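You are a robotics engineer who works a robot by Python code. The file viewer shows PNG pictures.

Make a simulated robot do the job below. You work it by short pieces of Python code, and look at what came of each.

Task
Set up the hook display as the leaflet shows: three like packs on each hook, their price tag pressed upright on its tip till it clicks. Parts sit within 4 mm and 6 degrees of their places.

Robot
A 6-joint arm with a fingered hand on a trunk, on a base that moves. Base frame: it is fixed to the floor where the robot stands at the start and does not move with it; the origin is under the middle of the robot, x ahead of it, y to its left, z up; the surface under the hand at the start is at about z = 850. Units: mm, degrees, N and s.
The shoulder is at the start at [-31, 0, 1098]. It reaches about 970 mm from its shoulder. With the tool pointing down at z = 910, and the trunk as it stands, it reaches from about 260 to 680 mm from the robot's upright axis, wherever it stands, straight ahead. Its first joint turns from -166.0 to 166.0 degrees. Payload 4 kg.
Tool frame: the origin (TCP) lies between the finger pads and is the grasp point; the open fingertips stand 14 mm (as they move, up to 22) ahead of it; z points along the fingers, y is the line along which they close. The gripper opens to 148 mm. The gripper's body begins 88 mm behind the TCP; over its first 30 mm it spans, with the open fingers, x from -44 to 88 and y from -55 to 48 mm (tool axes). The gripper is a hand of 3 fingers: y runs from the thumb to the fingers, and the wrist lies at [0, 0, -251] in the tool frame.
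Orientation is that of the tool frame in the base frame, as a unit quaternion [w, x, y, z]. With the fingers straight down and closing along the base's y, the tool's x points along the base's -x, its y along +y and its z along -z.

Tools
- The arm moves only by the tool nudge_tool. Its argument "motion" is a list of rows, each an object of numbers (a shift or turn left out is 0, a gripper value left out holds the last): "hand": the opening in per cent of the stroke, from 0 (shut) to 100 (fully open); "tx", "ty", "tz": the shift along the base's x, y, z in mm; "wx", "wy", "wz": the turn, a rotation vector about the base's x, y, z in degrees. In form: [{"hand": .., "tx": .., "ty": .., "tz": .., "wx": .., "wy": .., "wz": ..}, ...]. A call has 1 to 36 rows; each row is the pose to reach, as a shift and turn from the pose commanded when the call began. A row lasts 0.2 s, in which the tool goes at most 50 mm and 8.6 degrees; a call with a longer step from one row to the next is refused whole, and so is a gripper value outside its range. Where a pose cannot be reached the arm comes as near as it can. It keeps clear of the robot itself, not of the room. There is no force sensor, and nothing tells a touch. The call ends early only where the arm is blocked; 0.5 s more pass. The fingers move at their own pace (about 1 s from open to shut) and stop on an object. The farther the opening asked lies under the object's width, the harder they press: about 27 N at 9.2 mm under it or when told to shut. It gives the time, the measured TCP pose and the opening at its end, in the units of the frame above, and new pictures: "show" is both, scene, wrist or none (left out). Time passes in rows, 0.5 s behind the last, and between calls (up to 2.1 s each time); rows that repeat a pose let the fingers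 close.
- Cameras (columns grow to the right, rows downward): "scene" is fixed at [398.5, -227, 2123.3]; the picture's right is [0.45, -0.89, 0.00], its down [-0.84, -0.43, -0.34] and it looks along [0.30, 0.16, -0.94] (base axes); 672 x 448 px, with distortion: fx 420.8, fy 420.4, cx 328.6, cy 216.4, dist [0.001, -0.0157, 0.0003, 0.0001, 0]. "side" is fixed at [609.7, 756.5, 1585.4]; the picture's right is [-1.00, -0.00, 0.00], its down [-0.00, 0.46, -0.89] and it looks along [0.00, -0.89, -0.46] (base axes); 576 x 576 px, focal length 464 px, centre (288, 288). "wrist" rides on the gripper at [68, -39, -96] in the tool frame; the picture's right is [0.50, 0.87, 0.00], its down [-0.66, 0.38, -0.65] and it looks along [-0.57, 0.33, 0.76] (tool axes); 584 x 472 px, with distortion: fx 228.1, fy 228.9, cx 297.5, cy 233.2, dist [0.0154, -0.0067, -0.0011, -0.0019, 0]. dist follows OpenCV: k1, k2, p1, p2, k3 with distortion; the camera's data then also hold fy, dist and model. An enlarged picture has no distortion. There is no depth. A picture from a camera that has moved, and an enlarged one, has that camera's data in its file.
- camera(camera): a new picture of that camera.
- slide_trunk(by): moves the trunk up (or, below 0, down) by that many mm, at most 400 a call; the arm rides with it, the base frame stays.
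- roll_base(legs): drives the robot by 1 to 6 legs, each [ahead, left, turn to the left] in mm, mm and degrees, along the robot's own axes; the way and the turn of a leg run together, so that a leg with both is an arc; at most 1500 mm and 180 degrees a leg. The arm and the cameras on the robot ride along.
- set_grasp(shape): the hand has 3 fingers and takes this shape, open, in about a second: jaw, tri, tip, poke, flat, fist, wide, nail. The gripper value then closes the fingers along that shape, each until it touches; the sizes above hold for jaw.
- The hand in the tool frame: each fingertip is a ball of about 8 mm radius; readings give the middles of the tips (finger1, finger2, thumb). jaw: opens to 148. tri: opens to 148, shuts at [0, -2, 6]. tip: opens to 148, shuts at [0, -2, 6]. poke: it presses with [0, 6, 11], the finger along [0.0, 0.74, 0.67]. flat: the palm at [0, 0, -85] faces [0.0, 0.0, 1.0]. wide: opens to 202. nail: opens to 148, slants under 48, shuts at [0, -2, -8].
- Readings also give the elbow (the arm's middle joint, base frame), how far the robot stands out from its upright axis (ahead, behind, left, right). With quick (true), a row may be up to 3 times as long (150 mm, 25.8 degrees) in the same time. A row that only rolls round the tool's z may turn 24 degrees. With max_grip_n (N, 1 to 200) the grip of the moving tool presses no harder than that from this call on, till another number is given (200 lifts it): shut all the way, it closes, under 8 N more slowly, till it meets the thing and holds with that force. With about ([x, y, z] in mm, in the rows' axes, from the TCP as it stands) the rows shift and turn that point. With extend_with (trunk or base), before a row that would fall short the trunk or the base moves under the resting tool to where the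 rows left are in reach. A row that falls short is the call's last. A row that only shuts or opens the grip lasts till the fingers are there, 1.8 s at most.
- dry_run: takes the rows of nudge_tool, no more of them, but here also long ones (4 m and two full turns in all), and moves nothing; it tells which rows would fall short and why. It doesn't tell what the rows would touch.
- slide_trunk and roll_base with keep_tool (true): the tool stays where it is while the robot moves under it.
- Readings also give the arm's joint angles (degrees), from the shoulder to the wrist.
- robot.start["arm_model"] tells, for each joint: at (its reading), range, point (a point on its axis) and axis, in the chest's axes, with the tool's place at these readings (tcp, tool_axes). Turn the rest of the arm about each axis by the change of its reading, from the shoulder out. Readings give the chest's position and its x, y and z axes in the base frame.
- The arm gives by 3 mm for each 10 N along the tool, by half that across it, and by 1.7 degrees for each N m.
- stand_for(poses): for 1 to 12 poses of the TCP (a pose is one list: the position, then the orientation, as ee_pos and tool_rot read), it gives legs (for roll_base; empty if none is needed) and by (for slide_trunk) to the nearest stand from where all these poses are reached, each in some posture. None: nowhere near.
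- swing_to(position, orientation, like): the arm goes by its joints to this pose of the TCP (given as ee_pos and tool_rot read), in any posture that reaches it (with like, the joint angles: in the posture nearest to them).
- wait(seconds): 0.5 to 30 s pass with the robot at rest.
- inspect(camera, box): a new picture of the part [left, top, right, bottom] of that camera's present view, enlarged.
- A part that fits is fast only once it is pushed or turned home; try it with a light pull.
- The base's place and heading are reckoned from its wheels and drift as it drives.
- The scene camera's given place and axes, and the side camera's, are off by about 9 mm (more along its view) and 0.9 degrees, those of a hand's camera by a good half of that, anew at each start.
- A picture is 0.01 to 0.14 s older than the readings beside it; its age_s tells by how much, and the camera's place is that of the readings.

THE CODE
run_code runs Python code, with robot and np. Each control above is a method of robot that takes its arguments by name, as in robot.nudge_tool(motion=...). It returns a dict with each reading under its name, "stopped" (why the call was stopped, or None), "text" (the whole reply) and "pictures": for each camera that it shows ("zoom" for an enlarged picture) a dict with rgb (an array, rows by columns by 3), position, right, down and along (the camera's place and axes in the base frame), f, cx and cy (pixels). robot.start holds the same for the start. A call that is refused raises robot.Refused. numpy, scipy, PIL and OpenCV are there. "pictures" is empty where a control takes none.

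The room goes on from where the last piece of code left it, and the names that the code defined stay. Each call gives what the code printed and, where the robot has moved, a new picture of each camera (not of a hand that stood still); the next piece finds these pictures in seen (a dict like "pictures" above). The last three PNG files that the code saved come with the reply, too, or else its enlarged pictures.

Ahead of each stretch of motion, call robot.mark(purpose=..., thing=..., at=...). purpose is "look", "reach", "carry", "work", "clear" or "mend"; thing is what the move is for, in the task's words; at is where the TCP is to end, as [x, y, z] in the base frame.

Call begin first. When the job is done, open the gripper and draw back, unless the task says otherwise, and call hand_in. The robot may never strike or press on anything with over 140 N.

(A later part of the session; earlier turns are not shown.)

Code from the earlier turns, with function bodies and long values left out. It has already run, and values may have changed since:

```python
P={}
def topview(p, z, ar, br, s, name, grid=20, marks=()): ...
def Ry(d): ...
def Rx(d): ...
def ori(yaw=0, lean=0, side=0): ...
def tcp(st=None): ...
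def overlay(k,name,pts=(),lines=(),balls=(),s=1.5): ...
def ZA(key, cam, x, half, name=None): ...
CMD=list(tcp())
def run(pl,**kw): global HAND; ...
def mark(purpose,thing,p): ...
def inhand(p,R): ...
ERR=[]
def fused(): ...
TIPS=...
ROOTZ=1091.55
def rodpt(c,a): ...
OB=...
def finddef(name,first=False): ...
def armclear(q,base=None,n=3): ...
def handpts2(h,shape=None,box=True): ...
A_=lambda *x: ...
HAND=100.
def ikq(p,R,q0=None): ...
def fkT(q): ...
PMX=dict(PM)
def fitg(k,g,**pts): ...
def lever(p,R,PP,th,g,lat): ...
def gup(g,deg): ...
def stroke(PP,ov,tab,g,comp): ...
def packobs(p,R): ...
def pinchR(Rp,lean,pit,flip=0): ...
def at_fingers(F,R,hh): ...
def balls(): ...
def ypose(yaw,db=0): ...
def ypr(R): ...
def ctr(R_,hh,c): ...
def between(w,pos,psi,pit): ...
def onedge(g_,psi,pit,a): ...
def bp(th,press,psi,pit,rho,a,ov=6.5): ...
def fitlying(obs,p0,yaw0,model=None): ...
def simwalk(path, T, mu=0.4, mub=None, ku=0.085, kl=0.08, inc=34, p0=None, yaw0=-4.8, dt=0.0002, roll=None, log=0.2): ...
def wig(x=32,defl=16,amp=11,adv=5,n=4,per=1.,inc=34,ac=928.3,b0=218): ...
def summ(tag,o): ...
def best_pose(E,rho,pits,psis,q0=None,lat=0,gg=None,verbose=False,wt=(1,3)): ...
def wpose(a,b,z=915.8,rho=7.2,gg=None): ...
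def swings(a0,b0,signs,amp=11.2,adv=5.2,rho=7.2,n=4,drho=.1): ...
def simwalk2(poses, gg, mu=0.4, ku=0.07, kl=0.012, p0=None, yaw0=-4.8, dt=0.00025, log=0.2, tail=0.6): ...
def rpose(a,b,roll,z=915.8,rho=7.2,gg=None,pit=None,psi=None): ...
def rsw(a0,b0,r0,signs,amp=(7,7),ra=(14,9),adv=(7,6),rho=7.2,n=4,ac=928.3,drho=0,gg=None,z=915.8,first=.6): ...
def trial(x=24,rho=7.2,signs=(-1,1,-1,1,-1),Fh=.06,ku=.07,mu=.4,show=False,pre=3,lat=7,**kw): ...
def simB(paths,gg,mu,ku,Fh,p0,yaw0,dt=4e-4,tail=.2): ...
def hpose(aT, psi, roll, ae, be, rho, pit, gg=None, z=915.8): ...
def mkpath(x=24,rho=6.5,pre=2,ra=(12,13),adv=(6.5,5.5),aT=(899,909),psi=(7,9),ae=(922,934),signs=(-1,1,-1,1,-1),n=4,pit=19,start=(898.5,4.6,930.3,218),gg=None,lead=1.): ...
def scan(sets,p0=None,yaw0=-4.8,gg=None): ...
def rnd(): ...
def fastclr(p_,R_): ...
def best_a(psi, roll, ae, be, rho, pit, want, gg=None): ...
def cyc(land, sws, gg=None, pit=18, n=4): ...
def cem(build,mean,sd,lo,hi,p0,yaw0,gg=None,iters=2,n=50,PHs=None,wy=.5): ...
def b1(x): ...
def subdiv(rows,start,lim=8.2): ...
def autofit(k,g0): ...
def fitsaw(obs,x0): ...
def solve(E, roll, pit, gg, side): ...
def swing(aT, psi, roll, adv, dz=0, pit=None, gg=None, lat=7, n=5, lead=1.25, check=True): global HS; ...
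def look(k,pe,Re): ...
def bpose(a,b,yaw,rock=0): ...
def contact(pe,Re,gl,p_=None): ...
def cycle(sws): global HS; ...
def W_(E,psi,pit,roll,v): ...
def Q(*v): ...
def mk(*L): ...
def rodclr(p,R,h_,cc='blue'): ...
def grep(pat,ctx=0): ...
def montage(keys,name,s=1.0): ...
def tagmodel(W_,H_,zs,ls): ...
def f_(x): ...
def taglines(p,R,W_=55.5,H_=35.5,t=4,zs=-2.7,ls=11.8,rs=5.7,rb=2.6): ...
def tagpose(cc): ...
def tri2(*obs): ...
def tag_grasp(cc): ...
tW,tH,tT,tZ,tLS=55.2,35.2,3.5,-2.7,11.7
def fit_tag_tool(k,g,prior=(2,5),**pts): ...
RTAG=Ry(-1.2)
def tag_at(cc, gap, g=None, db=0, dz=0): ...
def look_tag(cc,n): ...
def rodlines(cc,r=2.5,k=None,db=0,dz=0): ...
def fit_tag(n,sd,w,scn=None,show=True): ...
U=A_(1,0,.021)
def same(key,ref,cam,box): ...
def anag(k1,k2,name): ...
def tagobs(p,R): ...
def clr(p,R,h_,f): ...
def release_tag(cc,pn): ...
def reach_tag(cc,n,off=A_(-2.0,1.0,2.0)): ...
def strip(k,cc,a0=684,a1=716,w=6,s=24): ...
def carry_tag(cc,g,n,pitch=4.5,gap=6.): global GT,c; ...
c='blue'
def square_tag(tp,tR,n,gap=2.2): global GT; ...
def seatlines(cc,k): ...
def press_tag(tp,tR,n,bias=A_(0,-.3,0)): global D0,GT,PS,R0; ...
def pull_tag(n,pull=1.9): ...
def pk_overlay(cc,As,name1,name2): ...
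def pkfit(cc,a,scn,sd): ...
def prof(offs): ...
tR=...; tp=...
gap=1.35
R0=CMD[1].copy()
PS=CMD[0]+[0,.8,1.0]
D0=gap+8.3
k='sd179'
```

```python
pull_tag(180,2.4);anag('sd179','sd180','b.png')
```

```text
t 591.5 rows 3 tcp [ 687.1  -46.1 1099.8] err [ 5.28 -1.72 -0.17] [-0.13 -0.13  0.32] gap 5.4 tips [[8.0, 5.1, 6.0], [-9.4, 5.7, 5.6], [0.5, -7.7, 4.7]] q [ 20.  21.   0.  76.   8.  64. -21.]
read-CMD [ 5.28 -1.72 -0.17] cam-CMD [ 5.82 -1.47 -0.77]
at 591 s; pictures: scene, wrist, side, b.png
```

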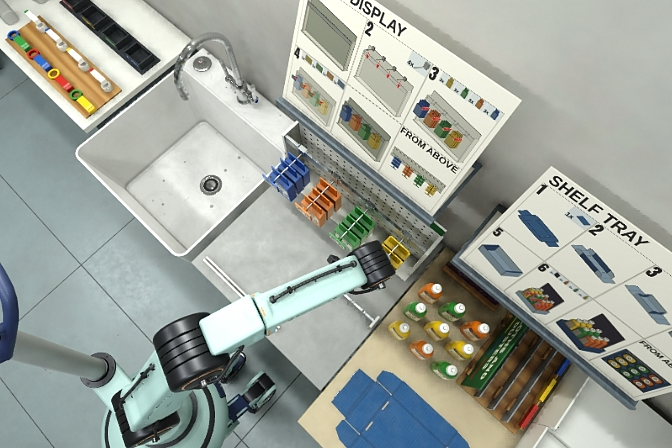

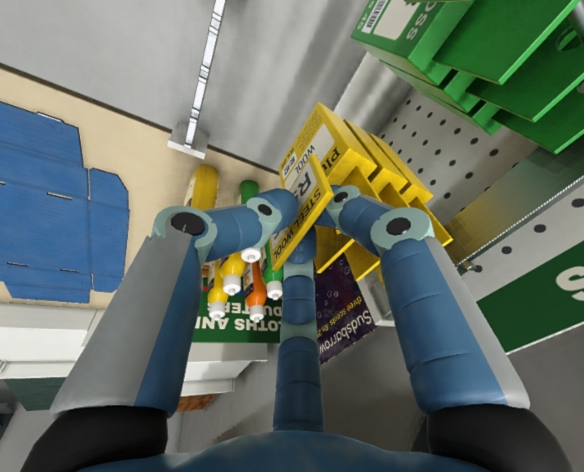

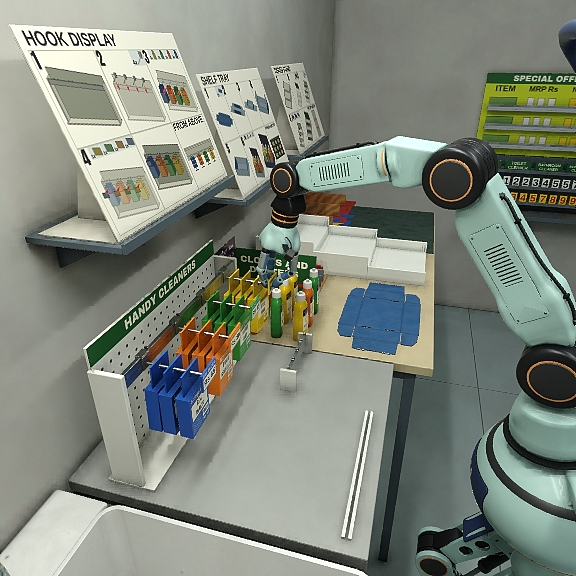

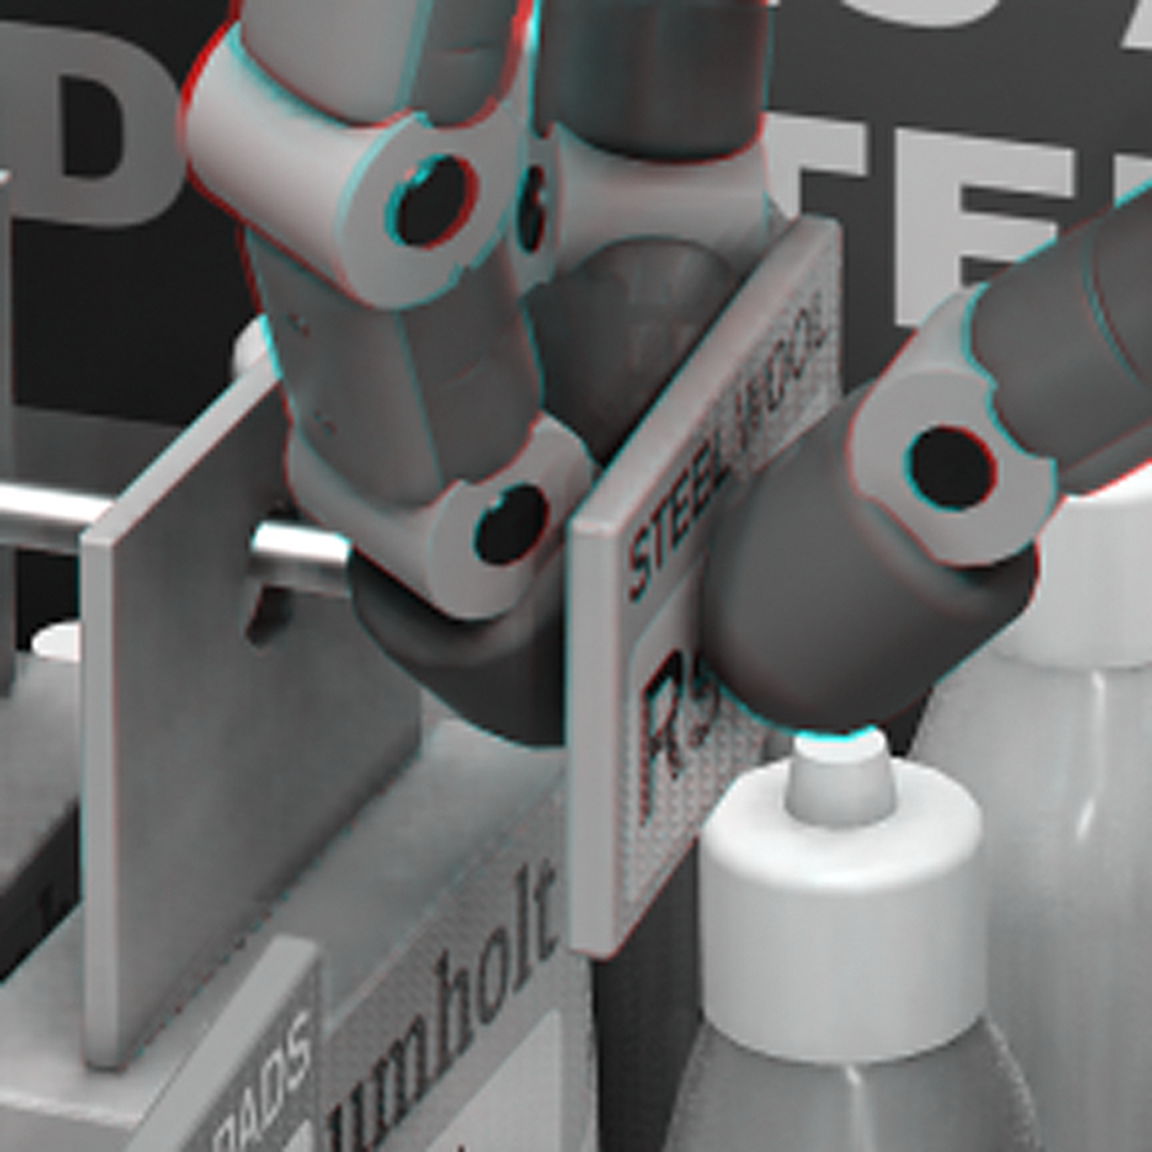

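```python
PKP={'green':[(A_(785.95,70.3,1088.25),2.4),(A_(754.5,71.6,1087.5),1.2),(A_(724,71.5,1086.7),1.1)],'orange':[(A_(784.56,194.6,1088.3),-.8),(A_(750.7,190.8,1087.1),2.3),(A_(720.1,191.4,1086.1),1.9)]}
def rodobs(cc):
    def f(X):
        aa=np.clip(X[:,0],TIPS[cc][0],805);t=TIPS[cc];Y=np.c_[aa,np.full(len(aa),t[1]),t[2]+(ROOTZ-t[2])*(aa-t[0])/115.6];return np.linalg.norm(X-Y,axis=1)-2.5
    return f
def scene_obs(cc):
    se=rodpt(cc,TIPS[cc][0]+8.4);O_={'tag':tagobs(se-RTAG@A_(tLS,0,tZ),RTAG),'rod':rodobs(cc)}
    for i,(p_,ro) in enumerate(PKP[cc]): O_['p%d'%i]=packobs(p_,Rx(ro)@Ry(-1.2))
    return O_
def search(cc,i,sgn):
    O_=scene_obs(cc);p_=PKP[cc][i][0];out=[]
    for h_ in (10,12,14,16,18,20,22):
        S=handpts2(h_);S=S[S[:,4]<3];r_=8+.73*h_
        for le in (0,3,6,10,15):
            R=ori(-90,le)
            for db in (0,-4,-6,-8,-10,-12):
                if .866*r_-abs(db)<4 or .866*r_+abs(db)>29: continue
                for dep in (2,3.5,5):
                    fc=A_(p_[0]-.2-sgn*9.7,TIPS[cc][1]+db,p_[2]+15.6-dep);p=fc-R@A_(0,r_/2,6)
                    if (p+R@[0,0,-251])[0]>729: continue
                    res=[]
                    for d in (-2.5,2.5):
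                        X=p+[sgn*d,0,0]+S[:,:3]@R.T
                        for k,f in O_.items():
                            m=S[:,4]==2 if k=='p%d'%i else np.ones(len(S),bool)
                            res.append((round(float((f(X[m])-S[m,3]).min()),1),k))
                    out.append((min(res),h_,le,db,dep,np.round(p,1)))
    out.sort(key=lambda x:-(min(x[0][0],2.5)+.3*x[4]))
    for o_ in out[:8]: print(o_)
search('green',2,-1);print();search('orange',1,1)
```

```text
((0.7, 'p2'), 10, 0, -6, 2, array([ 725.8,   67.2, 1106.3]))
((0.5, 'rod'), 10, 0, -4, 2, array([ 725.8,   69.2, 1106.3]))
((0.5, 'rod'), 10, 0, -8, 2, array([ 725.8,   65.2, 1106.3]))
((0.0, 'rod'), 10, 0, -6, 3.5, array([ 725.8,   67.2, 1104.8]))
((-0.2, 'rod'), 10, 0, 0, 2, array([ 725.8,   73.2, 1106.3]))
((-0.2, 'rod'), 12, 0, 0, 2, array([ 725.1,   73.2, 1106.3]))
((-0.2, 'tag'), 12, 0, -4, 2, array([ 725.1,   69.2, 1106.3]))
((-0.2, 'tag'), 12, 0, -6, 2, array([ 725.1,   67.2, 1106.3]))

((-1.3, 'tag'), 22, 0, 0, 2, array([ 728.8,  193.5, 1106.7]))
((-1.3, 'tag'), 22, 0, -4, 2, array([ 728.8,  189.5, 1106.7]))
((-1.3, 'tag'), 22, 0, -6, 2, array([ 728.8,  187.5, 1106.7]))
((-1.3, 'tag'), 22, 0, -8, 2, array([ 728.8,  185.5, 1106.7]))
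((-1.8, 'p2'), 18, 3, -4, 3.5, array([ 729.9,  189.5, 1104.6]))
((-1.8, 'p2'), 18, 3, -6, 3.5, array([ 729.9,  187.5, 1104.6]))
((-1.8, 'p2'), 18, 3, -8, 3.5, array([ 729.9,  185.5, 1104.6]))
((-1.8, 'p2'), 18, 3, -10, 3.5, array([ 729.9,  183.5, 1104.6]))
at 591 s; pictures: none, as the robot has not moved
```

```python
for y in (-30,-150): print(y,np.round(ori(y)@A_(68,-39,0)),np.round(ori(y)@A_(-.866,.5,0),2))
YM=[y for y in (-30,-150) if (ori(y)@A_(-.866,.5,0))[0]>.9][0];print(YM)
def search2(cc,i,sgn):
    O_=scene_obs(cc);p_=PKP[cc][i][0];out=[];ft=O_['p%d'%i]
    for h_ in (10,12,14,16,18,20,22,24,26):
        S=handpts2(h_);S=S[S[:,4]<3];r_=8+.73*h_;pu=S[:,4]!=1
        for le in (3,6,10,15,20):
            R=ori(YM,le)
            for dep in (3.5,5,7):
                mid=R@(A_(.433*r_,-.25*r_,6));fc=A_(p_[0]-sgn*16,p_[1],p_[2]+15.6-dep);p=fc-mid
                for _ in range(12):
                    X=p+S[:,:3]@R.T;p=p+[sgn*(ft(X[pu])-S[pu,3]).min(),0,0]
                if (p+R@[0,0,-251])[0]>725: continue
                res=[]
                for d in (-3,3):
                    X=p+[sgn*d,0,0]+S[:,:3]@R.T
                    for k,f in O_.items():
                        m=~pu if k=='p%d'%i else np.ones(len(S),bool)
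                        res.append((round(float((f(X[m])-S[m,3]).min()),1),k))
                out.append((min(res),h_,le,dep,np.round(p,1),round((p+mid)[0]-p_[0],1)))
    out.sort(key=lambda x:-(min(x[0][0],4)+.15*x[3]-.3*abs(x[5])))
    for o_ in out[:8]: print(o_)
search2('green',2,-1);print();search2('orange',1,1)
```

```text
-30 [-78.   0.   0.] [1. 0. 0.]
-150 [39. 68.  0.] [-0.5  -0.87  0.  ]
-30
((1.9, 'p1'), 18, 10, 3.5, array([ 747.1,   71.5, 1106.5]), np.float64(13.8))
((2.1, 'p1'), 18, 15, 3.5, array([ 747.8,   71.5, 1107.3]), np.float64(15.2))
((1.5, 'p0'), 20, 15, 3.5, array([ 748.4,   71.5, 1107.5]), np.float64(15.1))
((0.7, 'p0'), 20, 10, 3.5, array([ 747.8,   71.5, 1106.7]), np.float64(13.7))
((1.1, 'p1'), 16, 15, 3.5, array([ 747.2,   71.5, 1107.1]), np.float64(15.3))
((0.4, 'rod'), 18, 6, 3.5, array([ 746.9,   71.5, 1105.9]), np.float64(13.0))
((1.1, 'p1'), 18, 15, 5, array([ 748.8,   71.5, 1105.8]), np.float64(16.2))
((0.7, 'p0'), 18, 10, 5, array([ 748.3,   71.5, 1105. ]), np.float64(14.9))

((2.3, 'p0'), 14, 10, 3.5, array([ 748.4,  190.8, 1106.7]), np.float64(-10.3))
((2.0, 'p2'), 14, 15, 3.5, array([ 747.7,  190.8, 1107.4]), np.float64(-10.3))
((2.0, 'p2'), 16, 15, 3.5, array([ 748.4,  190.8, 1107.5]), np.float64(-10.3))
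((1.8, 'p1'), 12, 10, 3.5, array([ 747.6,  190.8, 1106.6]), np.float64(-10.3))
((1.7, 'p1'), 12, 15, 3.5, array([ 747. ,  190.8, 1107.2]), np.float64(-10.3))
((1.3, 'p2'), 16, 15, 5, array([ 748.4,  190.8, 1106. ]), np.float64(-10.2))
((1.2, 'p2'), 14, 15, 5, array([ 747.7,  190.8, 1105.9]), np.float64(-10.2))
((1.1, 'p2'), 12, 15, 5, array([ 747. ,  190.8, 1105.7]), np.float64(-10.2))
at 591 s; pictures: none, as the robot has not moved
```

```python
O_=scene_obs('green');Rn=ori(-90,1.5);h_=11;r_=8+.73*h_
tabA=723.75
fc=A_(tabA+1.5+8,73.2-6,1102.3-2.2);pc_=fc-Rn@A_(0,r_/2,6);print('touch',pc_,'gap',1.5*r_-16)
S=handpts2(h_);S=S[S[:,4]<3]
for d in (2.5,0,-2.6):
    X=pc_+[d,0,0]+S[:,:3]@Rn.T
    print(d,{k:[round(float((f(X[S[:,4]==j])-S[S[:,4]==j,3]).min()),1) for j in range(3)] for k,f in O_.items() if k!='p0'})
qq,e=ikq(pc_+[2.5,0,0],Rn,Q(7,28,60,2,80,-6))[:2];print(np.round(qq),e,armclear(qq,n=2))
qq,e=ikq(pc_+[2.5,0,28],Rn,Q(7,28,60,2,80,-6))[:2];print(np.round(qq),e,armclear(qq,n=2))
print(np.array(ERR[-24:]).round(1))
```

```text
touch [ 725.08   67.2  1105.89] gap 8.045000000000002
2.5 {'tag': [30.4, 33.2, 3.0], 'rod': [1.8, 11.2, 0.6], 'p1': [5.8, 6.1, 32.5], 'p2': [2.0, 2.0, 2.0]}
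0 {'tag': [28.0, 30.9, 1.4], 'rod': [1.9, 11.3, 0.7], 'p1': [8.1, 8.5, 35.0], 'p2': [-0.5, -0.5, 4.5]}
-2.6 {'tag': [25.4, 28.6, -0.7], 'rod': [1.9, 11.3, 0.7], 'p1': [10.4, 10.8, 37.6], 'p2': [-3.1, -3.1, 7.1]}
[ 6. 32.  0. 56.  1. 82. -6.] 3.1096001474424953e-13 [(24.5, 'shelf', 'wrist'), (183.6, 'bracket', 'fore')]
[ 7. 32.  0. 51.  1. 87. -6.] 2.5805809204079986e-13 [(24.6, 'shelf', 'wrist'), (180.0, 'bracket', 'fore')]
[[ 2.5 -1.3 -2.1  2.9 -2.9 -1.4]
 [ 1.9 -1.2 -1.7  1.8 -2.5 -1.4]
 [ 2.3 -0.1 -1.5  2.7 -1.5 -0.8]
 [-0.7  0.1 -3.1  0.4 -3.4 -1.9]
 [-3.9 -2.  -1.7 -2.1 -3.2 -0.3]
 [ 4.2 -1.1 -1.7  5.2 -1.5 -1.4]
 [ 2.7 -0.6 -0.7  3.1 -1.1 -1.2]
 [-2.4 -1.1 -1.7 -1.7 -2.2  0.3]
 [ 4.3 -0.6 -2.7  5.9 -1.4 -1.3]
 [ 1.4 -1.  -2.9  2.4 -1.5 -2.4]
 [ 3.5 -1.  -1.2  4.  -1.4  0. ]
 [ 3.1 -0.8 -1.4  3.2 -1.8 -0.9]
 [-2.4 -0.7 -1.7 -2.3 -2.4 -0.7]
 [ 3.2 -1.2 -1.2  4.6 -1.   0.3]
 [ 3.7 -1.7 -1.   4.7 -1.4  0.1]
 [ 2.2 -2.  -2.4  2.7 -3.2 -2.5]
 [ 1.1 -2.1 -1.2  2.4 -2.2 -1.7]
 [-1.7 -1.  -1.1 -1.4 -2.2  0.2]
 [ 3.9 -1.9 -2.2  4.2 -3.  -0.2]
 [ 1.1 -0.5 -2.6  2.7 -2.1 -1.4]
 [ 2.   0.5 -0.5  3.4 -1.4  0.1]
 [ 3.3 -0.2 -0.7  2.9 -1.3 -0.8]
 [-1.8 -1.9 -0.4 -1.3 -2.7 -1.2]
 [ 5.3 -1.7 -0.2  5.8 -1.5 -0.8]]
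at 591 s; pictures: none, as the robot has not moved
```

```python
import inspect as _i
for n in ['release_tag','plan','run','go','grip','mark','ori','seatlines','topview','ZA','chk','armclear','hand_clear','clr','scene_obs','handpts2']:
    try:
        print(finddef(n))
    except Exception as e:
        print(n,'ERR',e)
print(CMD,HAND,c,PS,U,D0)
```

```text
[('code398', "def release_tag(cc,pn):\n    R=CMD[1].copy();mark('clear',cc+' price tag',pn+[-8,0,40])\n    run([(pn,R,8.),(pn+[.3,0,.6],R,18.),(pn+[1,0,6],R,18.),(pn+[1,0,16],R,18.),(pn+[0,0,29],R,18.),(pn+[-8,0,40],R,20.)])")]
[('code26', 'def plan(wps,v=45,w=8,acc=14,blend=25,start=None):\n    # wps: list of (p,R or None,hand or None[,speed]) in table frame; returns list of (p,R,hand)\n    p0,R0=start or CMD;Ps=[np.array(p0,float)];Rs=[R0];Hs=[HAND];Vs=[]\n    for x in wps:\n        Ps.append(np.array(x[0],float));Rs.append(Rs[-1] if len(x)<2 or x[1] is None else x[1]);Hs.append(Hs[-1] if len(x)<3 or x[2] is None else x[2]);Vs.append(x[3] if len(x)>3 else v)\n    L=[max(np.linalg.norm(Ps[i+1]-Ps[i]),np.degrees(Rot.from_matrix(Rs[i+1]@Rs[i].T).magnitude())*Vs[i]/w,.01) for i in range(len(Vs))]\n    S=np.r_[0,np.cumsum(L)];Ps=np.array(Ps);sl=Slerp(S,Rot.from_matrix(Rs))\n    def pos(s):\n        p=np.array([np.interp(s,S,Ps[:,k]) for k in range(3)])\n        for i in range(1,len(S)-1):\n            h=min(blend,L[i-1]*.45,L[i]*.45)\n            if abs(s-S[i])<h:\n                dd=(Ps[i+1]-Ps[i])/L[i]-(Ps[i]-Ps[i-1])/L[i-1];p=p+dd*(h-abs(s-S[i]))**2/(4*h)\n        return p\n    g=np.linspace(0,S[-1],1500);ds=g[1];vm=np.array(Vs,float)[np.clip(np.searchsorted(S,g)-1,0,len(Vs)-1)]\n    vm[0]=min(vm[0],acc*.3);vm[-1]=min(vm[-1],acc*.2)\n    for i in range(1,len(g)): vm[i]=min(vm[i],np.sqrt(vm[i-1]**2+2*acc*ds))\n    for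 i in range(len(g)-2,-1,-1): vm[i]=min(vm[i],np.sqrt(vm[i+1]**2+2*acc*ds))\n    t=np.r_[0,np.cumsum(ds/((vm[1:]+vm[:-1])/2))];n=max(1,int(np.ceil(t[-1]-1e-6)))\n    ss=np.interp(np.arange(1,n+1)*t[-1]/n,t,g);ss[-1]=S[-1]\n    return [(pos(s),sl(min(s,S[-1])).as_matrix(),float(np.interp(s,S,Hs))) for s in ss]')]
[('code26', "def run(pl,**kw):\n    global HAND\n    for i in range(0,len(pl),36):\n        c=pl[i:i+36];r=keep(robot.nudge_tool(motion=torows(c),**kw))\n        CMD[0],CMD[1]=c[-1][0].copy(),c[-1][1].copy();HAND=c[-1][2]\n        p,R=tcp()\n        print('t',r['clock'],'rows',len(c),'tcp',p,'err',p-CMD[0],np.degrees(Rot.from_matrix(R@CMD[1].T).as_rotvec()),'gap',r['finger_gap'],'tips',r['fingertips'],'q',np.round(r['joint angles']))\n        if r['stopped']:\n            print('STOPPED',r['text']);CMD[0],CMD[1]=p,R;raise RuntimeError('stopped')\n    return r")]
[('code26', 'def go(*wps,v=45,w=8,acc=14,blend=25,**kw): return run(plan(wps,v,w,acc,blend),**kw)')]
[('code26', 'def grip(h,n=1,**kw): return run([(CMD[0].copy(),CMD[1].copy(),float(h))]*n,**kw)')]
[('code26', 'def mark(purpose,thing,p): robot.mark(purpose=purpose,thing=thing,at=[round(float(x),1) for x in B(p)])')]
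[('code18', 'def ori(yaw=0,lean=0,side=0):\n    # table frame orientation; yaw 0: tool y=+b ; yaw 90: tool y=-a (thumb toward display); lean>0: wrist leans back toward robot\n    return Rx(side)@Ry(-lean)@Rz(yaw)@DOWN')]
[('code404', 'def seatlines(cc,k): \n    se=rodpt(cc,TIPS[cc][0]+8.4);return taglines(se-RTAG@A_(tLS,0,tZ),RTAG,tW,tH,tT)+rodlines(cc,k=k)')]
[('code17', "def topview(p,z,ar,br,s,name,grid=20,marks=()):\n    # image right = -b, up = +a\n    im=rectify(p,np.array([0,0,z]),np.array([0,-1.,0]),np.array([1.,0,0]),(-br[1],-br[0]),ar,s)\n    im=Image.fromarray(im);d=ImageDraw.Draw(im)\n    for a in np.arange(np.ceil(ar[0]/grid)*grid,ar[1],grid):\n        y=(ar[1]-a)*s; d.line([0,y,8,y],fill='red'); d.text((10,y-5),'%d'%a,fill='red')\n    for b in np.arange(np.ceil(br[0]/grid)*grid,br[1],grid):\n        x=(br[1]-b)*s; d.line([x,0,x,8],fill='red'); d.text((x-8,10),'%d'%b,fill='red')\n    for a,b in marks:\n        x,y=(br[1]-b)*s,(ar[1]-a)*s; d.line([x-5,y,x+5,y],fill='magenta');d.line([x,y-5,x,y+5],fill='magenta')\n    im.save(name)")]
[('code25', "def ZA(key,cam,x,half,name=None):\n    # zoom round a table-frame point; half = half-size in mm\n    if cam=='wrist':\n        base=dict(robot.camera(camera='wrist')['pictures']['wrist']);base.update(cam='wrist',epoch=EPOCH,shot='none')\n    else: base=P['sc0' if cam=='scene' else 'sd0']\n    q=cor(base);u,v=proj(q,B(x))[0];dep=(B(x)-q['position'])@q['along'];h=max(half*q['f']/dep,10);H,W=q['rgb'].shape[:2];w=h*W/H\n    box=[max(0,u-w),max(0,v-h),min(W,u+w),min(H,v+h)]\n    return Z(key,cam,box,name)")]
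[('code202', "def chk(pl,step=2,hclear=True,q=None,**kw):\n    q=np.array(ST['joint angles'],float) if q is None else q\n    for i,(p,R,h) in enumerate(pl):\n        q,e=ik(p,R,CP,cRT,q)\n        if i%step==0 or i==len(pl)-1: print(i,np.round(p),np.round(q[IDX]).astype(int),round(e,1),armclear(q,n=2),hand_clear(p,R,h,**kw)[:2])\n    return q")]
[('code202', "def armclear(q,base=None,n=3):\n    cp=CP;p,R,pts=fk(q,True);pts=[cp+cRT@x for x in pts]\n    sh,el,wr=pts[1],pts[2],pts[4]\n    ax6=np.cross(wr-el,cRT@R[:,2]);ax6/=np.linalg.norm(ax6)\n    S=[(*(sh+(el-sh)*t),52,0) for t in np.linspace(.3,1,8)]+[(*(el+(wr-el)*t),46-8*t,1) for t in np.linspace(0,.95,14)]\n    u=np.cross(ax6,cRT@R[:,2]);w=cRT@R[:,2]\n    for an in np.radians(np.arange(0,360,20)):\n        for s in (-1,0,1): S.append((*(wr+ax6*s*34+(u*np.cos(an)+w*np.sin(an))*27),8,2))\n    S=np.array(S);o=[]\n    for k,f in OB.items():\n        d=f(S[:,:3])-S[:,3];i=np.argmin(d);o.append((round(float(d[i]),1),k,['upper','fore','wrist'][int(S[i,4])]))\n    return sorted(o)[:n]")]
[('code202', 'def hand_clear(p,R,h,skip=(),shape=None,extra=None):\n    S=handpts2(h,shape)\n    if extra is not None: S=np.r_[S,extra]\n    X=p+S[:,:3]@R.T;o=[]\n    for k,f in OB.items():\n        if k in skip: continue\n        d=f(X)-S[:,3]\n        for j in np.unique(S[:,4]):\n            m=S[:,4]==j;o.append((round(float(d[m].min()),1),k,NM[int(j)]))\n    return sorted(o)')]
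[('code305', "def clr(rows,idx): return min(hand_clear(rows[i][0],rows[i][1],0,skip=tuple(k for k in OB if k not in('wall','post','panel')))[0] for i in idx)"), ('code397', 'def clr(p,R,h_,f):\n    S=handpts2(h_);X=p+S[:,:3]@R.T;d=f(X)-S[:,3];i=d.argmin();return round(float(d[i]),1),NM[int(S[i,4])]')]
[('code428', "def scene_obs(cc):\n    se=rodpt(cc,TIPS[cc][0]+8.4);O_={'tag':tagobs(se-RTAG@A_(tLS,0,tZ),RTAG),'rod':rodobs(cc)}\n    for i,(p_,ro) in enumerate(PKP[cc]): O_['p%d'%i]=packobs(p_,Rx(ro)@Ry(-1.2))\n    return O_")]
[('code202', "def handpts2(h,shape=None,box=True):\n    shape=shape or SHAPE;S=[]\n    def cap(a,b,ra,rb,n,nm):\n        for t in np.linspace(0,1,n): S.append((*(np.array(a)*(1-t)+np.array(b)*t),ra*(1-t)+rb*t,nm))\n    rt=8+.73*h\n    for i,an in enumerate((30,150,270)):\n        e=np.array([np.cos(np.radians(an)),np.sin(np.radians(an)),0]);q=lambda r,z:e*r+[0,0,z]\n        if shape=='flat':\n            pp=[q(33,-88),q(28,-38),q(23,-8),q(18,15.4)] if i<2 else [q(33,-88),q(0,-50),q(-20,-28),q(-32.6,-11.2)]\n        else: pp=[q(33,-88),q(44+.33*(rt-8),-39.5),q(25+.75*(rt-8),-13),q(rt,6)]\n        cap(pp[0],pp[1],10,10,9,i);cap(pp[1],pp[2],10,9.5,6,i);cap(pp[2],pp[3],9.5,8.5,6,i)\n    for z in (-90,-112,-134):\n        for t in np.linspace(-1,1,13):\n            for s in (-1,1): S.append((42*s,46*t,z,2,3));S.append((42*t,46*s,z,2,3))\n    for x in np.linspace(-42,42,9):\n        for y in np.linspace(-46,46,13): S.append((x,y,-90,2,3))\n    cap([0,0,-150],[0,0,-205],36,38,5,4)\n    for dx in (-1,0,1):\n        for dy in (-1,0,1):\n            for z in (-94,-112): S.append((70+dx*12,-39+dy*10,z,6,6))\n    return np.array(S,float)")]
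[array([ 681.82,  -44.39, 1099.97]), array([[ 0.02,  0.98,  0.2 ],
       [ 1.  , -0.03,  0.01],
       [ 0.02,  0.2 , -0.98]])] 0.0 yellow [ 674.57  -44.39 1099.82] [1.   0.   0.02] 9.65
at 591 s; pictures: none, as the robot has not moved
```

```python
print(PS+U*(D0-.6),CMD[0])
release_tag('yellow',PS+U*(D0-.6))
print(tcp())
```

```text
[ 683.62  -44.39 1100.01] [ 681.82  -44.39 1099.97]
t 593.7 rows 6 tcp [ 678.33  -44.57 1135.3 ] err [ 2.71 -0.18 -4.71] [ 0.02 -0.11  0.42] gap 29.2 tips [[20.2, 11.7, 5.5], [-19.9, 11.8, 6.0], [0.1, -21.8, 5.7]] q [ 21.  19.   0.  74.   8.  68. -21.]
(array([ 678.33,  -44.57, 1135.3 ]), array([[ 0.01,  0.98,  0.2 ],
       [ 1.  , -0.02,  0.02],
       [ 0.02,  0.2 , -0.98]]))
at 594 s; pictures: scene, wrist, side
```

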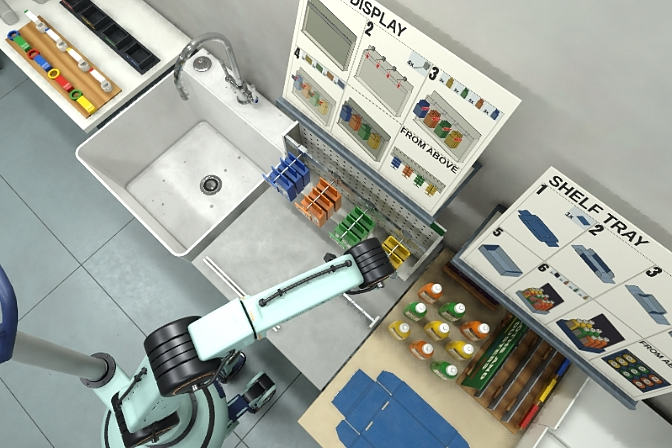

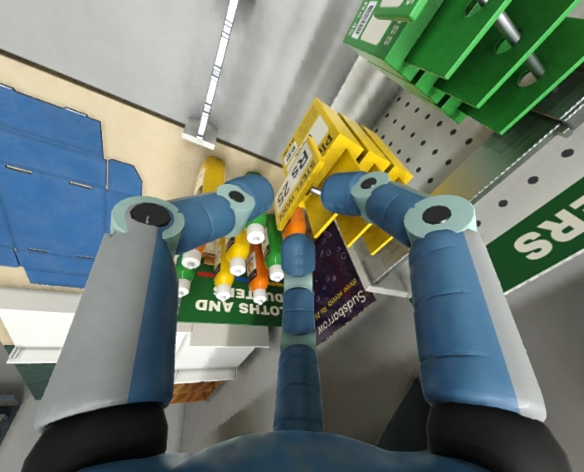

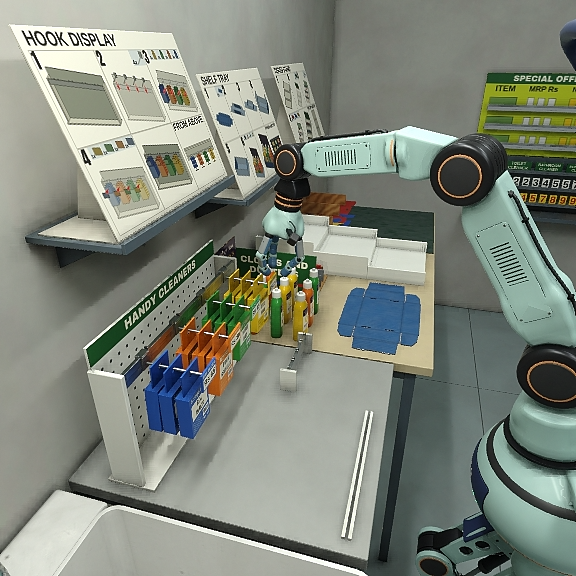

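```python
for n in ['overlay','Z','fitpose','pkfit','mk','hung','fused','packlines','anag']:
    try:
        d=finddef(n);print(d[-1][0],d[-1][1],'\n')
    except Exception as e:
        print(n,'ERR',e)
print([k for k in P.keys()][-15:])
print(PKP)
```

```text
code25 def overlay(k,name,pts=(),lines=(),balls=(),s=1.5):
    q=cor(P[k]);im=Image.fromarray(q['rgb']);im=im.resize((int(im.width*s),int(im.height*s)),Image.LANCZOS);d=ImageDraw.Draw(im)
    for x in pts:
        u,v=proj(q,B(x))[0]*s;d.line([u-6,v,u+6,v],fill='magenta');d.line([u,v-6,u,v+6],fill='magenta')
    for L in lines: d.line([tuple(x) for x in proj(q,B(np.array(L)))*s],fill='red')
    for c,r in balls: d.line([tuple(x) for x in sphere_outline(q,c,r)*s],fill='cyan')
    im.save(name);return im 

code24 def Z(key,cam,box,name=None):
    r=robot.inspect(camera=cam,box=[float(v) for v in box]); p=dict(r['pictures']['zoom']); p['cam']=cam; p['epoch']=EPOCH; p['shot']='w%d'%len(LOG); P[key]=p
    if name: save(p,name)
    return p 

code33 def fitpose(model,obs,p0,R0,lines=(),prior=(10,10),sig=1.2):
    # obs: {name:[(pic,u,v)]}; lines: (pic,u,v,P1,P2) pixel lies on the projected model line
    Q={}
    def g(a):
        if a not in Q: Q[a]=cor(P[a])
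        return Q[a]
    def f(x):
        R=Rot.from_rotvec(np.radians(x[3:])).as_matrix()@R0;p=p0+x[:3];r=[x[:3]/prior[0],x[3:]/prior[1]]
        for k,o in obs.items():
            for a,u,v in o: r.append((proj(g(a),B(p+R@np.array(model[k],float)))[0]-[u+.5,v+.5])/sig)
        for a,u,v,A1,A2 in lines:
            e=proj(g(a),B(np.array([p+R@np.array(A1,float),p+R@np.array(A2,float)])));d=e[1]-e[0];d/=np.linalg.norm(d);w=np.array([u+.5,v+.5])-e[0]
            r.append([(d[0]*w[1]-d[1]*w[0])/sig])
        return np.concatenate(r)
    s=least_squares(f,np.zeros(6),loss='soft_l1');R=Rot.from_rotvec(np.radians(s.x[3:])).as_matrix()@R0
    print('fit',p0+s.x[:3],'rot',np.degrees(Rot.from_matrix(R).as_rotvec()),'rms',np.sqrt(np.mean(s.fun[6:]**2))*sig,'sd',np.sqrt(np.diag(np.linalg.inv(s.jac.T@s.jac))))
    return p0+s.x[:3],R 

code415 def pkfit(cc,a,scn,sd):
    p_,R_=fitpose(PMX,mk(('pc'+cc,2,scn),('ps'+cc,2,sd)),rodpt(cc,a)-[0,0,3],np.eye(3))
    ce=p_+R_@[0,0,-73];mid=p_+R_@[0,0,-51];print('   ',cc,a,'hole err',np.round(p_-[a,TIPS[cc][1],rodpt(cc,a)[2]-3.1],1),'body centre err',np.round(ce-[a,TIPS[cc][1],rodpt(cc,a)[2]-76.1],1),'angle',round(np.degrees(Rot.from_matrix(R_).magnitude()),1));return p_,R_ 

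code356 def mk(*L):
    o={}
    for pic,s,D in L:
        for k,(u,v) in D.items(): o.setdefault(k,[]).append((pic,(u+.5)/s-.5,(v+.5)/s-.5))
    return o 

code83 def hung(c,n,a=750,half=50):
    ZA('sdh%d'%n,'side',rodpt(c,a)+[0,0,-20],half+25,'a.png');ZA('sch%d'%n,'scene',rodpt(c,a),half+10)
    b=TIPS[c][1];topview(P['sch%d'%n],1104,(680,830),(b-65,b+65),6,'c.png',grid=10,marks=[(x,b+s*30) for x in (784,753,722) for s in (1,-1)]) 

code41 def fused():
    w=robot.camera(camera='wrist')['pictures']['wrist'];Rd,td=drift(EPOCH);p,R=tcp()
    pc=T(Rd@np.array(w['position'])+td)-R@MOUNT
    ERR.append(np.r_[p-CMD[0],pc-CMD[0]]);print('read-CMD',p-CMD[0],'cam-CMD',pc-CMD[0]);return (p+pc)/2 

code213 def packlines(a,b,yaw=0,z0=850,R=None,p=None):
    R=Rz(yaw) if R is None else R;p=A_(a,b,z0+118) if p is None else p
    L=[[(-12.7,35.7,-28.3),(12.7,35.7,-28.3),(12.7,-35.7,-28.3),(-12.7,-35.7,-28.3),(-12.7,35.7,-28.3),(-12.7,35.7,-118),(12.7,35.7,-118),(12.7,35.7,-28.3)],
       [(-12.7,-35.7,-28.3),(-12.7,-35.7,-118),(-12.7,35.7,-118)],[(12.7,-35.7,-28.3),(12.7,-35.7,-118),(12.7,35.7,-118)],[(0,29.6,-28.3),(0,29.6,15.6),(0,-29.6,15.6),(0,-29.6,-28.3)]]
    return [[p+R@A_(*x) for x in l] for l in L] 

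code395 def anag(k1,k2,name):
    a_,b_=[np.asarray(Image.fromarray(P[k]['rgb']).resize((P[k]['rgb'].shape[1]*2,P[k]['rgb'].shape[0]*2),Image.LANCZOS)) for k in (k1,k2)]
    Image.fromarray(np.dstack([a_[...,1],b_[...,1],b_[...,1]])).save(name) 

['pcyellow', 'psyellow', 'lfA', 'lfB', 'w176', 'sd177', 'w177', 'sc177', 'w177b', 'sd178', 'w178', 'sc178', 'w178b', 'sd179', 'sd180']
{'green': [(array([ 785.95,   70.3 , 1088.25]), 2.4), (array([ 754.5,   71.6, 1087.5]), 1.2), (array([ 724. ,   71.5, 1086.7]), 1.1)], 'orange': [(array([ 784.56,  194.6 , 1088.3 ]), -0.8), (array([ 750.7,  190.8, 1087.1]), 2.3), (array([ 720.1,  191.4, 1086.1]), 1.9)]}
at 594 s; pictures: none, as the robot has not moved
```

```python
ZA('w181','wrist',rodpt('yellow',690),45)
overlay('w181','a.png',lines=seatlines('yellow','w181'),s=1.5)
ZA('fcg181','scene',rodpt('green',745),72)
b=TIPS['green'][1]
topview(P['fcg181'],1102.5,(672,826),(b-50,b+50),5,'b.png',grid=10,marks=[(x,b+s*29.6) for x in (784.3,753.2,722.2) for s in (1,-1)])
ZA('fco181','scene',rodpt('orange',745),72)
b=TIPS['orange'][1]
topview(P['fco181'],1102.5,(672,826),(b-50,b+50),5,'c.png',grid=10,marks=[(x,b+s*29.6) for x in (784.3,753.2,722.2) for s in (1,-1)])
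```

```text
at 594 s; pictures: a.png, b.png, c.png
```

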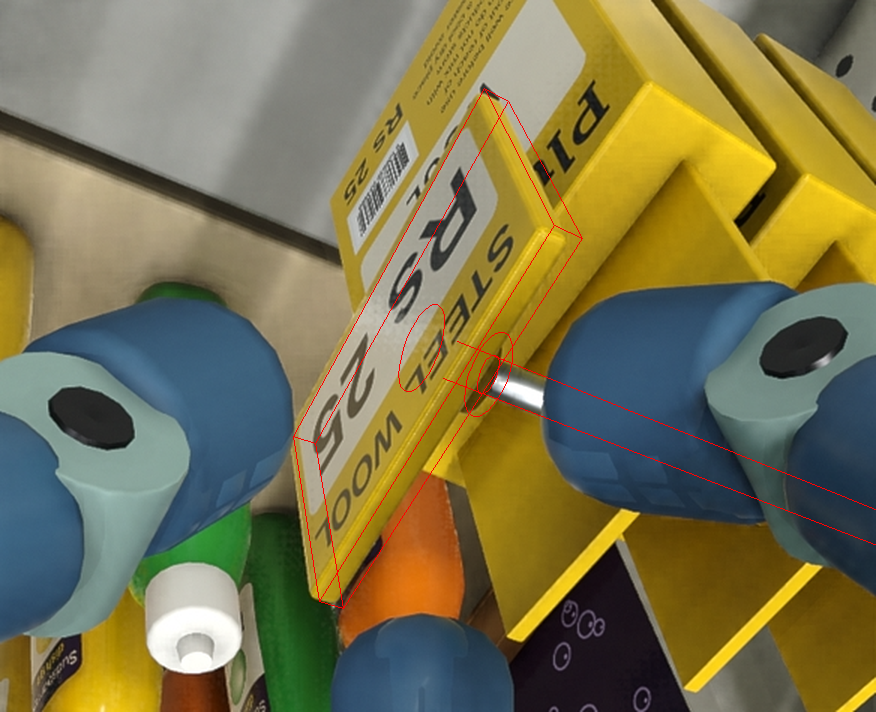

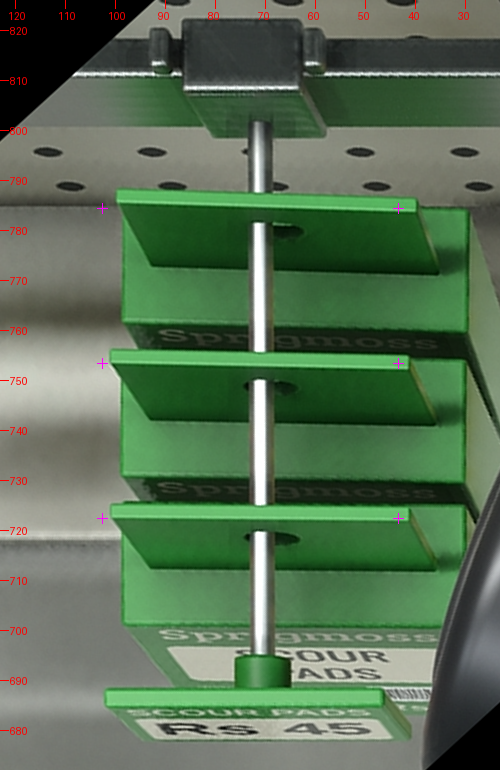

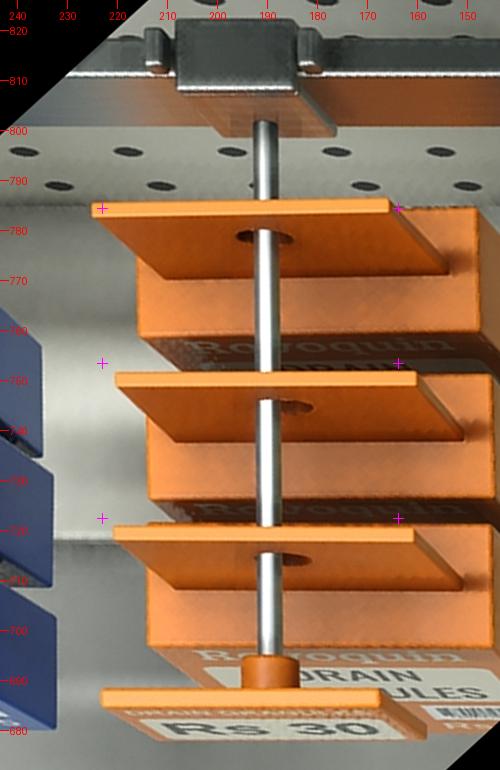

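```python
print(finddef('grep')[-1][1]); print(finddef('finddef')[-1][1])
```

```text
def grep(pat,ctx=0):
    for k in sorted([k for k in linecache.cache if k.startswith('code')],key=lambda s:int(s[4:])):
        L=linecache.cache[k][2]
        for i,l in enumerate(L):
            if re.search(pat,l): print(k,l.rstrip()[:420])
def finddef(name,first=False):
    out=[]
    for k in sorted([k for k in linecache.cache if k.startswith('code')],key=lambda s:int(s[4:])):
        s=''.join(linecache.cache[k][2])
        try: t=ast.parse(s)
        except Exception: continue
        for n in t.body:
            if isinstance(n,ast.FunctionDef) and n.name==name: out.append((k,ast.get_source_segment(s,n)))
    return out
at 594 s; pictures: none, as the robot has not moved
```

```python
import linecache
ks=sorted([k for k in linecache.cache if k.startswith('code')],key=lambda s:int(s[4:]))
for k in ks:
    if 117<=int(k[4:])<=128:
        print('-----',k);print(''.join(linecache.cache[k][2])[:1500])
print(finddef('packobs')[-1][1]);print(finddef('tagobs')[-1][1]);print(finddef('ikq')[-1][1]);print(PMX);print(OB.keys())
```

```text
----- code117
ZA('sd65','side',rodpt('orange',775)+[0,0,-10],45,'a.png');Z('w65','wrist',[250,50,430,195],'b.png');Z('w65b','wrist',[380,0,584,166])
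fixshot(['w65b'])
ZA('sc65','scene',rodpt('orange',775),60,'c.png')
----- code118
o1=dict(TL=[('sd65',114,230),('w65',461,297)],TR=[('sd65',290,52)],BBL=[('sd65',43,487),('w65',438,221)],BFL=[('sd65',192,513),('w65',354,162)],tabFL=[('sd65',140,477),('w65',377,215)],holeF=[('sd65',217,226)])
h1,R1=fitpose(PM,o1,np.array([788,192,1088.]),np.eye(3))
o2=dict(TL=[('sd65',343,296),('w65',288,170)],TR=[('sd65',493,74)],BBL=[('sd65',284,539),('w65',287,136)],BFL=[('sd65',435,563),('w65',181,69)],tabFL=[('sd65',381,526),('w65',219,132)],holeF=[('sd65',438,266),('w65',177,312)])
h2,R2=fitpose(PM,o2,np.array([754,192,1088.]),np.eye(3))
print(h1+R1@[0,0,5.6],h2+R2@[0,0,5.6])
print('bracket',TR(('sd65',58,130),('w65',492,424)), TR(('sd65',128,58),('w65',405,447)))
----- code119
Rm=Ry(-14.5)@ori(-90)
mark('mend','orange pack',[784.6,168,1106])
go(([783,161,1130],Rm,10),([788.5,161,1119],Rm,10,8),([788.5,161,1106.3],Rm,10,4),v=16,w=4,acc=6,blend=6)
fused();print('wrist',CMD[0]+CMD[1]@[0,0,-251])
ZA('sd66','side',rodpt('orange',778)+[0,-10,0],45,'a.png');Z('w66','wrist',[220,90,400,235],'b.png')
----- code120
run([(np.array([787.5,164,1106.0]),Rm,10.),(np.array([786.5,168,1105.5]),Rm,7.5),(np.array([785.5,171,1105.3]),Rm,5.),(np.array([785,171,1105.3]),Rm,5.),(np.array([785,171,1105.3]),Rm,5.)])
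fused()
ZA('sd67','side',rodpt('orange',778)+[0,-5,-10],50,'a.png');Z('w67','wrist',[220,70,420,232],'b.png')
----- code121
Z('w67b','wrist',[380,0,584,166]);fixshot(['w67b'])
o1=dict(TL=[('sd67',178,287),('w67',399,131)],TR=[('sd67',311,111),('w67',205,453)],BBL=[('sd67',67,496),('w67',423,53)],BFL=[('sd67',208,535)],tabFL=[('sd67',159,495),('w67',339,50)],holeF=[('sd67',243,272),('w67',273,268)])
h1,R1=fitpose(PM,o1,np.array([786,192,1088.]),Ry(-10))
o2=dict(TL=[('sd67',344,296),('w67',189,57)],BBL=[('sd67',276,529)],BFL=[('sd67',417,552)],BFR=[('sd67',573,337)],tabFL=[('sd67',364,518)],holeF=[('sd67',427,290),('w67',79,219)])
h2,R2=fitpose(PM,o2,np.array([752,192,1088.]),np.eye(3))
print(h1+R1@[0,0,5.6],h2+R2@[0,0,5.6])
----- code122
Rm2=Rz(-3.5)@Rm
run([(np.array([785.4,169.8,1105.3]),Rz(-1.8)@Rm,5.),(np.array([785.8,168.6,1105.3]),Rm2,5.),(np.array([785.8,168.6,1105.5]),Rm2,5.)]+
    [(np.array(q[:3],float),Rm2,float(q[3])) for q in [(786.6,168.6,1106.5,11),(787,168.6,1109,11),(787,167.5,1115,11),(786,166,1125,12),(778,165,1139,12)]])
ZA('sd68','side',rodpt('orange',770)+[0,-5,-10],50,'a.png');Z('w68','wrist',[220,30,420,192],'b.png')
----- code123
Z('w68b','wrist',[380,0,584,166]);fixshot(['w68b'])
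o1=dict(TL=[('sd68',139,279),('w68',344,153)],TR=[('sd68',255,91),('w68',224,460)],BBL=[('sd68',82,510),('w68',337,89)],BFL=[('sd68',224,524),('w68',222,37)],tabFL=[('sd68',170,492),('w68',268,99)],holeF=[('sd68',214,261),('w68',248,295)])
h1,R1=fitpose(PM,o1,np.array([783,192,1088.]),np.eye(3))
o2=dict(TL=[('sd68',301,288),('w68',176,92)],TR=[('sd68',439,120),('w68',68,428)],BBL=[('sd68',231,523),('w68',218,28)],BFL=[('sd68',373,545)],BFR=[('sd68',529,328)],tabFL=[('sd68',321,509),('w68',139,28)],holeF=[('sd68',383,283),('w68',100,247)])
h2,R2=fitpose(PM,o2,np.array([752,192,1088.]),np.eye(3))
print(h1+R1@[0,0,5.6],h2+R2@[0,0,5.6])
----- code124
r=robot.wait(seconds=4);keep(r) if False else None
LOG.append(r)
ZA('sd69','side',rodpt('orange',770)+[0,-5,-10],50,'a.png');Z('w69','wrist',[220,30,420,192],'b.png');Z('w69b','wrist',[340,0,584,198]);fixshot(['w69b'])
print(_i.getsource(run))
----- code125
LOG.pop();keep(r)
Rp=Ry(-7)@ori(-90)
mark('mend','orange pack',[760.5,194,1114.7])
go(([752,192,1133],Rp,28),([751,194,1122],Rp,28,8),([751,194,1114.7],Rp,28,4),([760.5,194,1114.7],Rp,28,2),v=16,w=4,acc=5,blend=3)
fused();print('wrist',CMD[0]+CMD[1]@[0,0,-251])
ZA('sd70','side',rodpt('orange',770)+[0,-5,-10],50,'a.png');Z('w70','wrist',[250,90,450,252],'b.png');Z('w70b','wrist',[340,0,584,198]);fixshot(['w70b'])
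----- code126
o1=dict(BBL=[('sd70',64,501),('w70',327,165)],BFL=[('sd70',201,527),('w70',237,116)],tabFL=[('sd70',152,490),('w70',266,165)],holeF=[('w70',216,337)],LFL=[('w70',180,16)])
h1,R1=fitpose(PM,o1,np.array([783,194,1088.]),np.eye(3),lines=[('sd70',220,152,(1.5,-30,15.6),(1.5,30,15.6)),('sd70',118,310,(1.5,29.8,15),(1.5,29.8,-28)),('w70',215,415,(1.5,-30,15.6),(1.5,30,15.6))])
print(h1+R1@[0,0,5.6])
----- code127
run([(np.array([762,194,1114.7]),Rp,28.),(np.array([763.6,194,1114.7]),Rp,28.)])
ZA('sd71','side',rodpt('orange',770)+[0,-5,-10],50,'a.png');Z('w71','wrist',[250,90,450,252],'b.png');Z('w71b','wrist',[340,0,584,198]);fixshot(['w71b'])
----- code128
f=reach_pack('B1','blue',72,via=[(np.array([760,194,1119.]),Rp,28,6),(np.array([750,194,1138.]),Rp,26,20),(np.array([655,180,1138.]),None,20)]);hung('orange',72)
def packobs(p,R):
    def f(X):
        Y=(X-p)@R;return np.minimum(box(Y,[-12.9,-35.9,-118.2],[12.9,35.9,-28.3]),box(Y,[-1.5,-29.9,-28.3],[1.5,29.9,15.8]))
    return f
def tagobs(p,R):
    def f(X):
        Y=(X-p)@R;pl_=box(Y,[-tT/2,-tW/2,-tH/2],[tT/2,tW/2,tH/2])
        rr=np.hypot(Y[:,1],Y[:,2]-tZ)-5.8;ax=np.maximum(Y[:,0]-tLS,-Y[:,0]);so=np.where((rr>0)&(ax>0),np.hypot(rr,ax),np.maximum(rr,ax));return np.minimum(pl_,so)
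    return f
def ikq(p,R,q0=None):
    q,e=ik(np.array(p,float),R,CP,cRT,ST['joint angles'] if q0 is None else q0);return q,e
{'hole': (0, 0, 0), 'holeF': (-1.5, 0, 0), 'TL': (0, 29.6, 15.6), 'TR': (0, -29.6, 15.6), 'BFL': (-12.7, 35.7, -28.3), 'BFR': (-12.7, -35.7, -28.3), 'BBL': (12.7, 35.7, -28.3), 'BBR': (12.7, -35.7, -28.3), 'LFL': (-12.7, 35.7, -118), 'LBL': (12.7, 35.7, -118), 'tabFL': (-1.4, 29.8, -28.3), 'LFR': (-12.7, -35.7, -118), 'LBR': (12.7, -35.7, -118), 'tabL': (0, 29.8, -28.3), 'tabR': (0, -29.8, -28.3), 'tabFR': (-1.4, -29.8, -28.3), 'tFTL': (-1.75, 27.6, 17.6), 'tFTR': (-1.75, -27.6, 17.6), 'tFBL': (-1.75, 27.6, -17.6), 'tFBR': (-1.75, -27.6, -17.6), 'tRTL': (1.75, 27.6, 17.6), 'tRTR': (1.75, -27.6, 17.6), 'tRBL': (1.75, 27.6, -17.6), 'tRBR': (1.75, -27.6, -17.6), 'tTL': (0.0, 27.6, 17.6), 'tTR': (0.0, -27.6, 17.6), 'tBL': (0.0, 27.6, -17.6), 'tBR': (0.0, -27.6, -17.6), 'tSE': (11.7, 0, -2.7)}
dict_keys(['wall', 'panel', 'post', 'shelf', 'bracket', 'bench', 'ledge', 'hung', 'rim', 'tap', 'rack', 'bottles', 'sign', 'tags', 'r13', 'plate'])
at 594 s; pictures: none, as the robot has not moved
```

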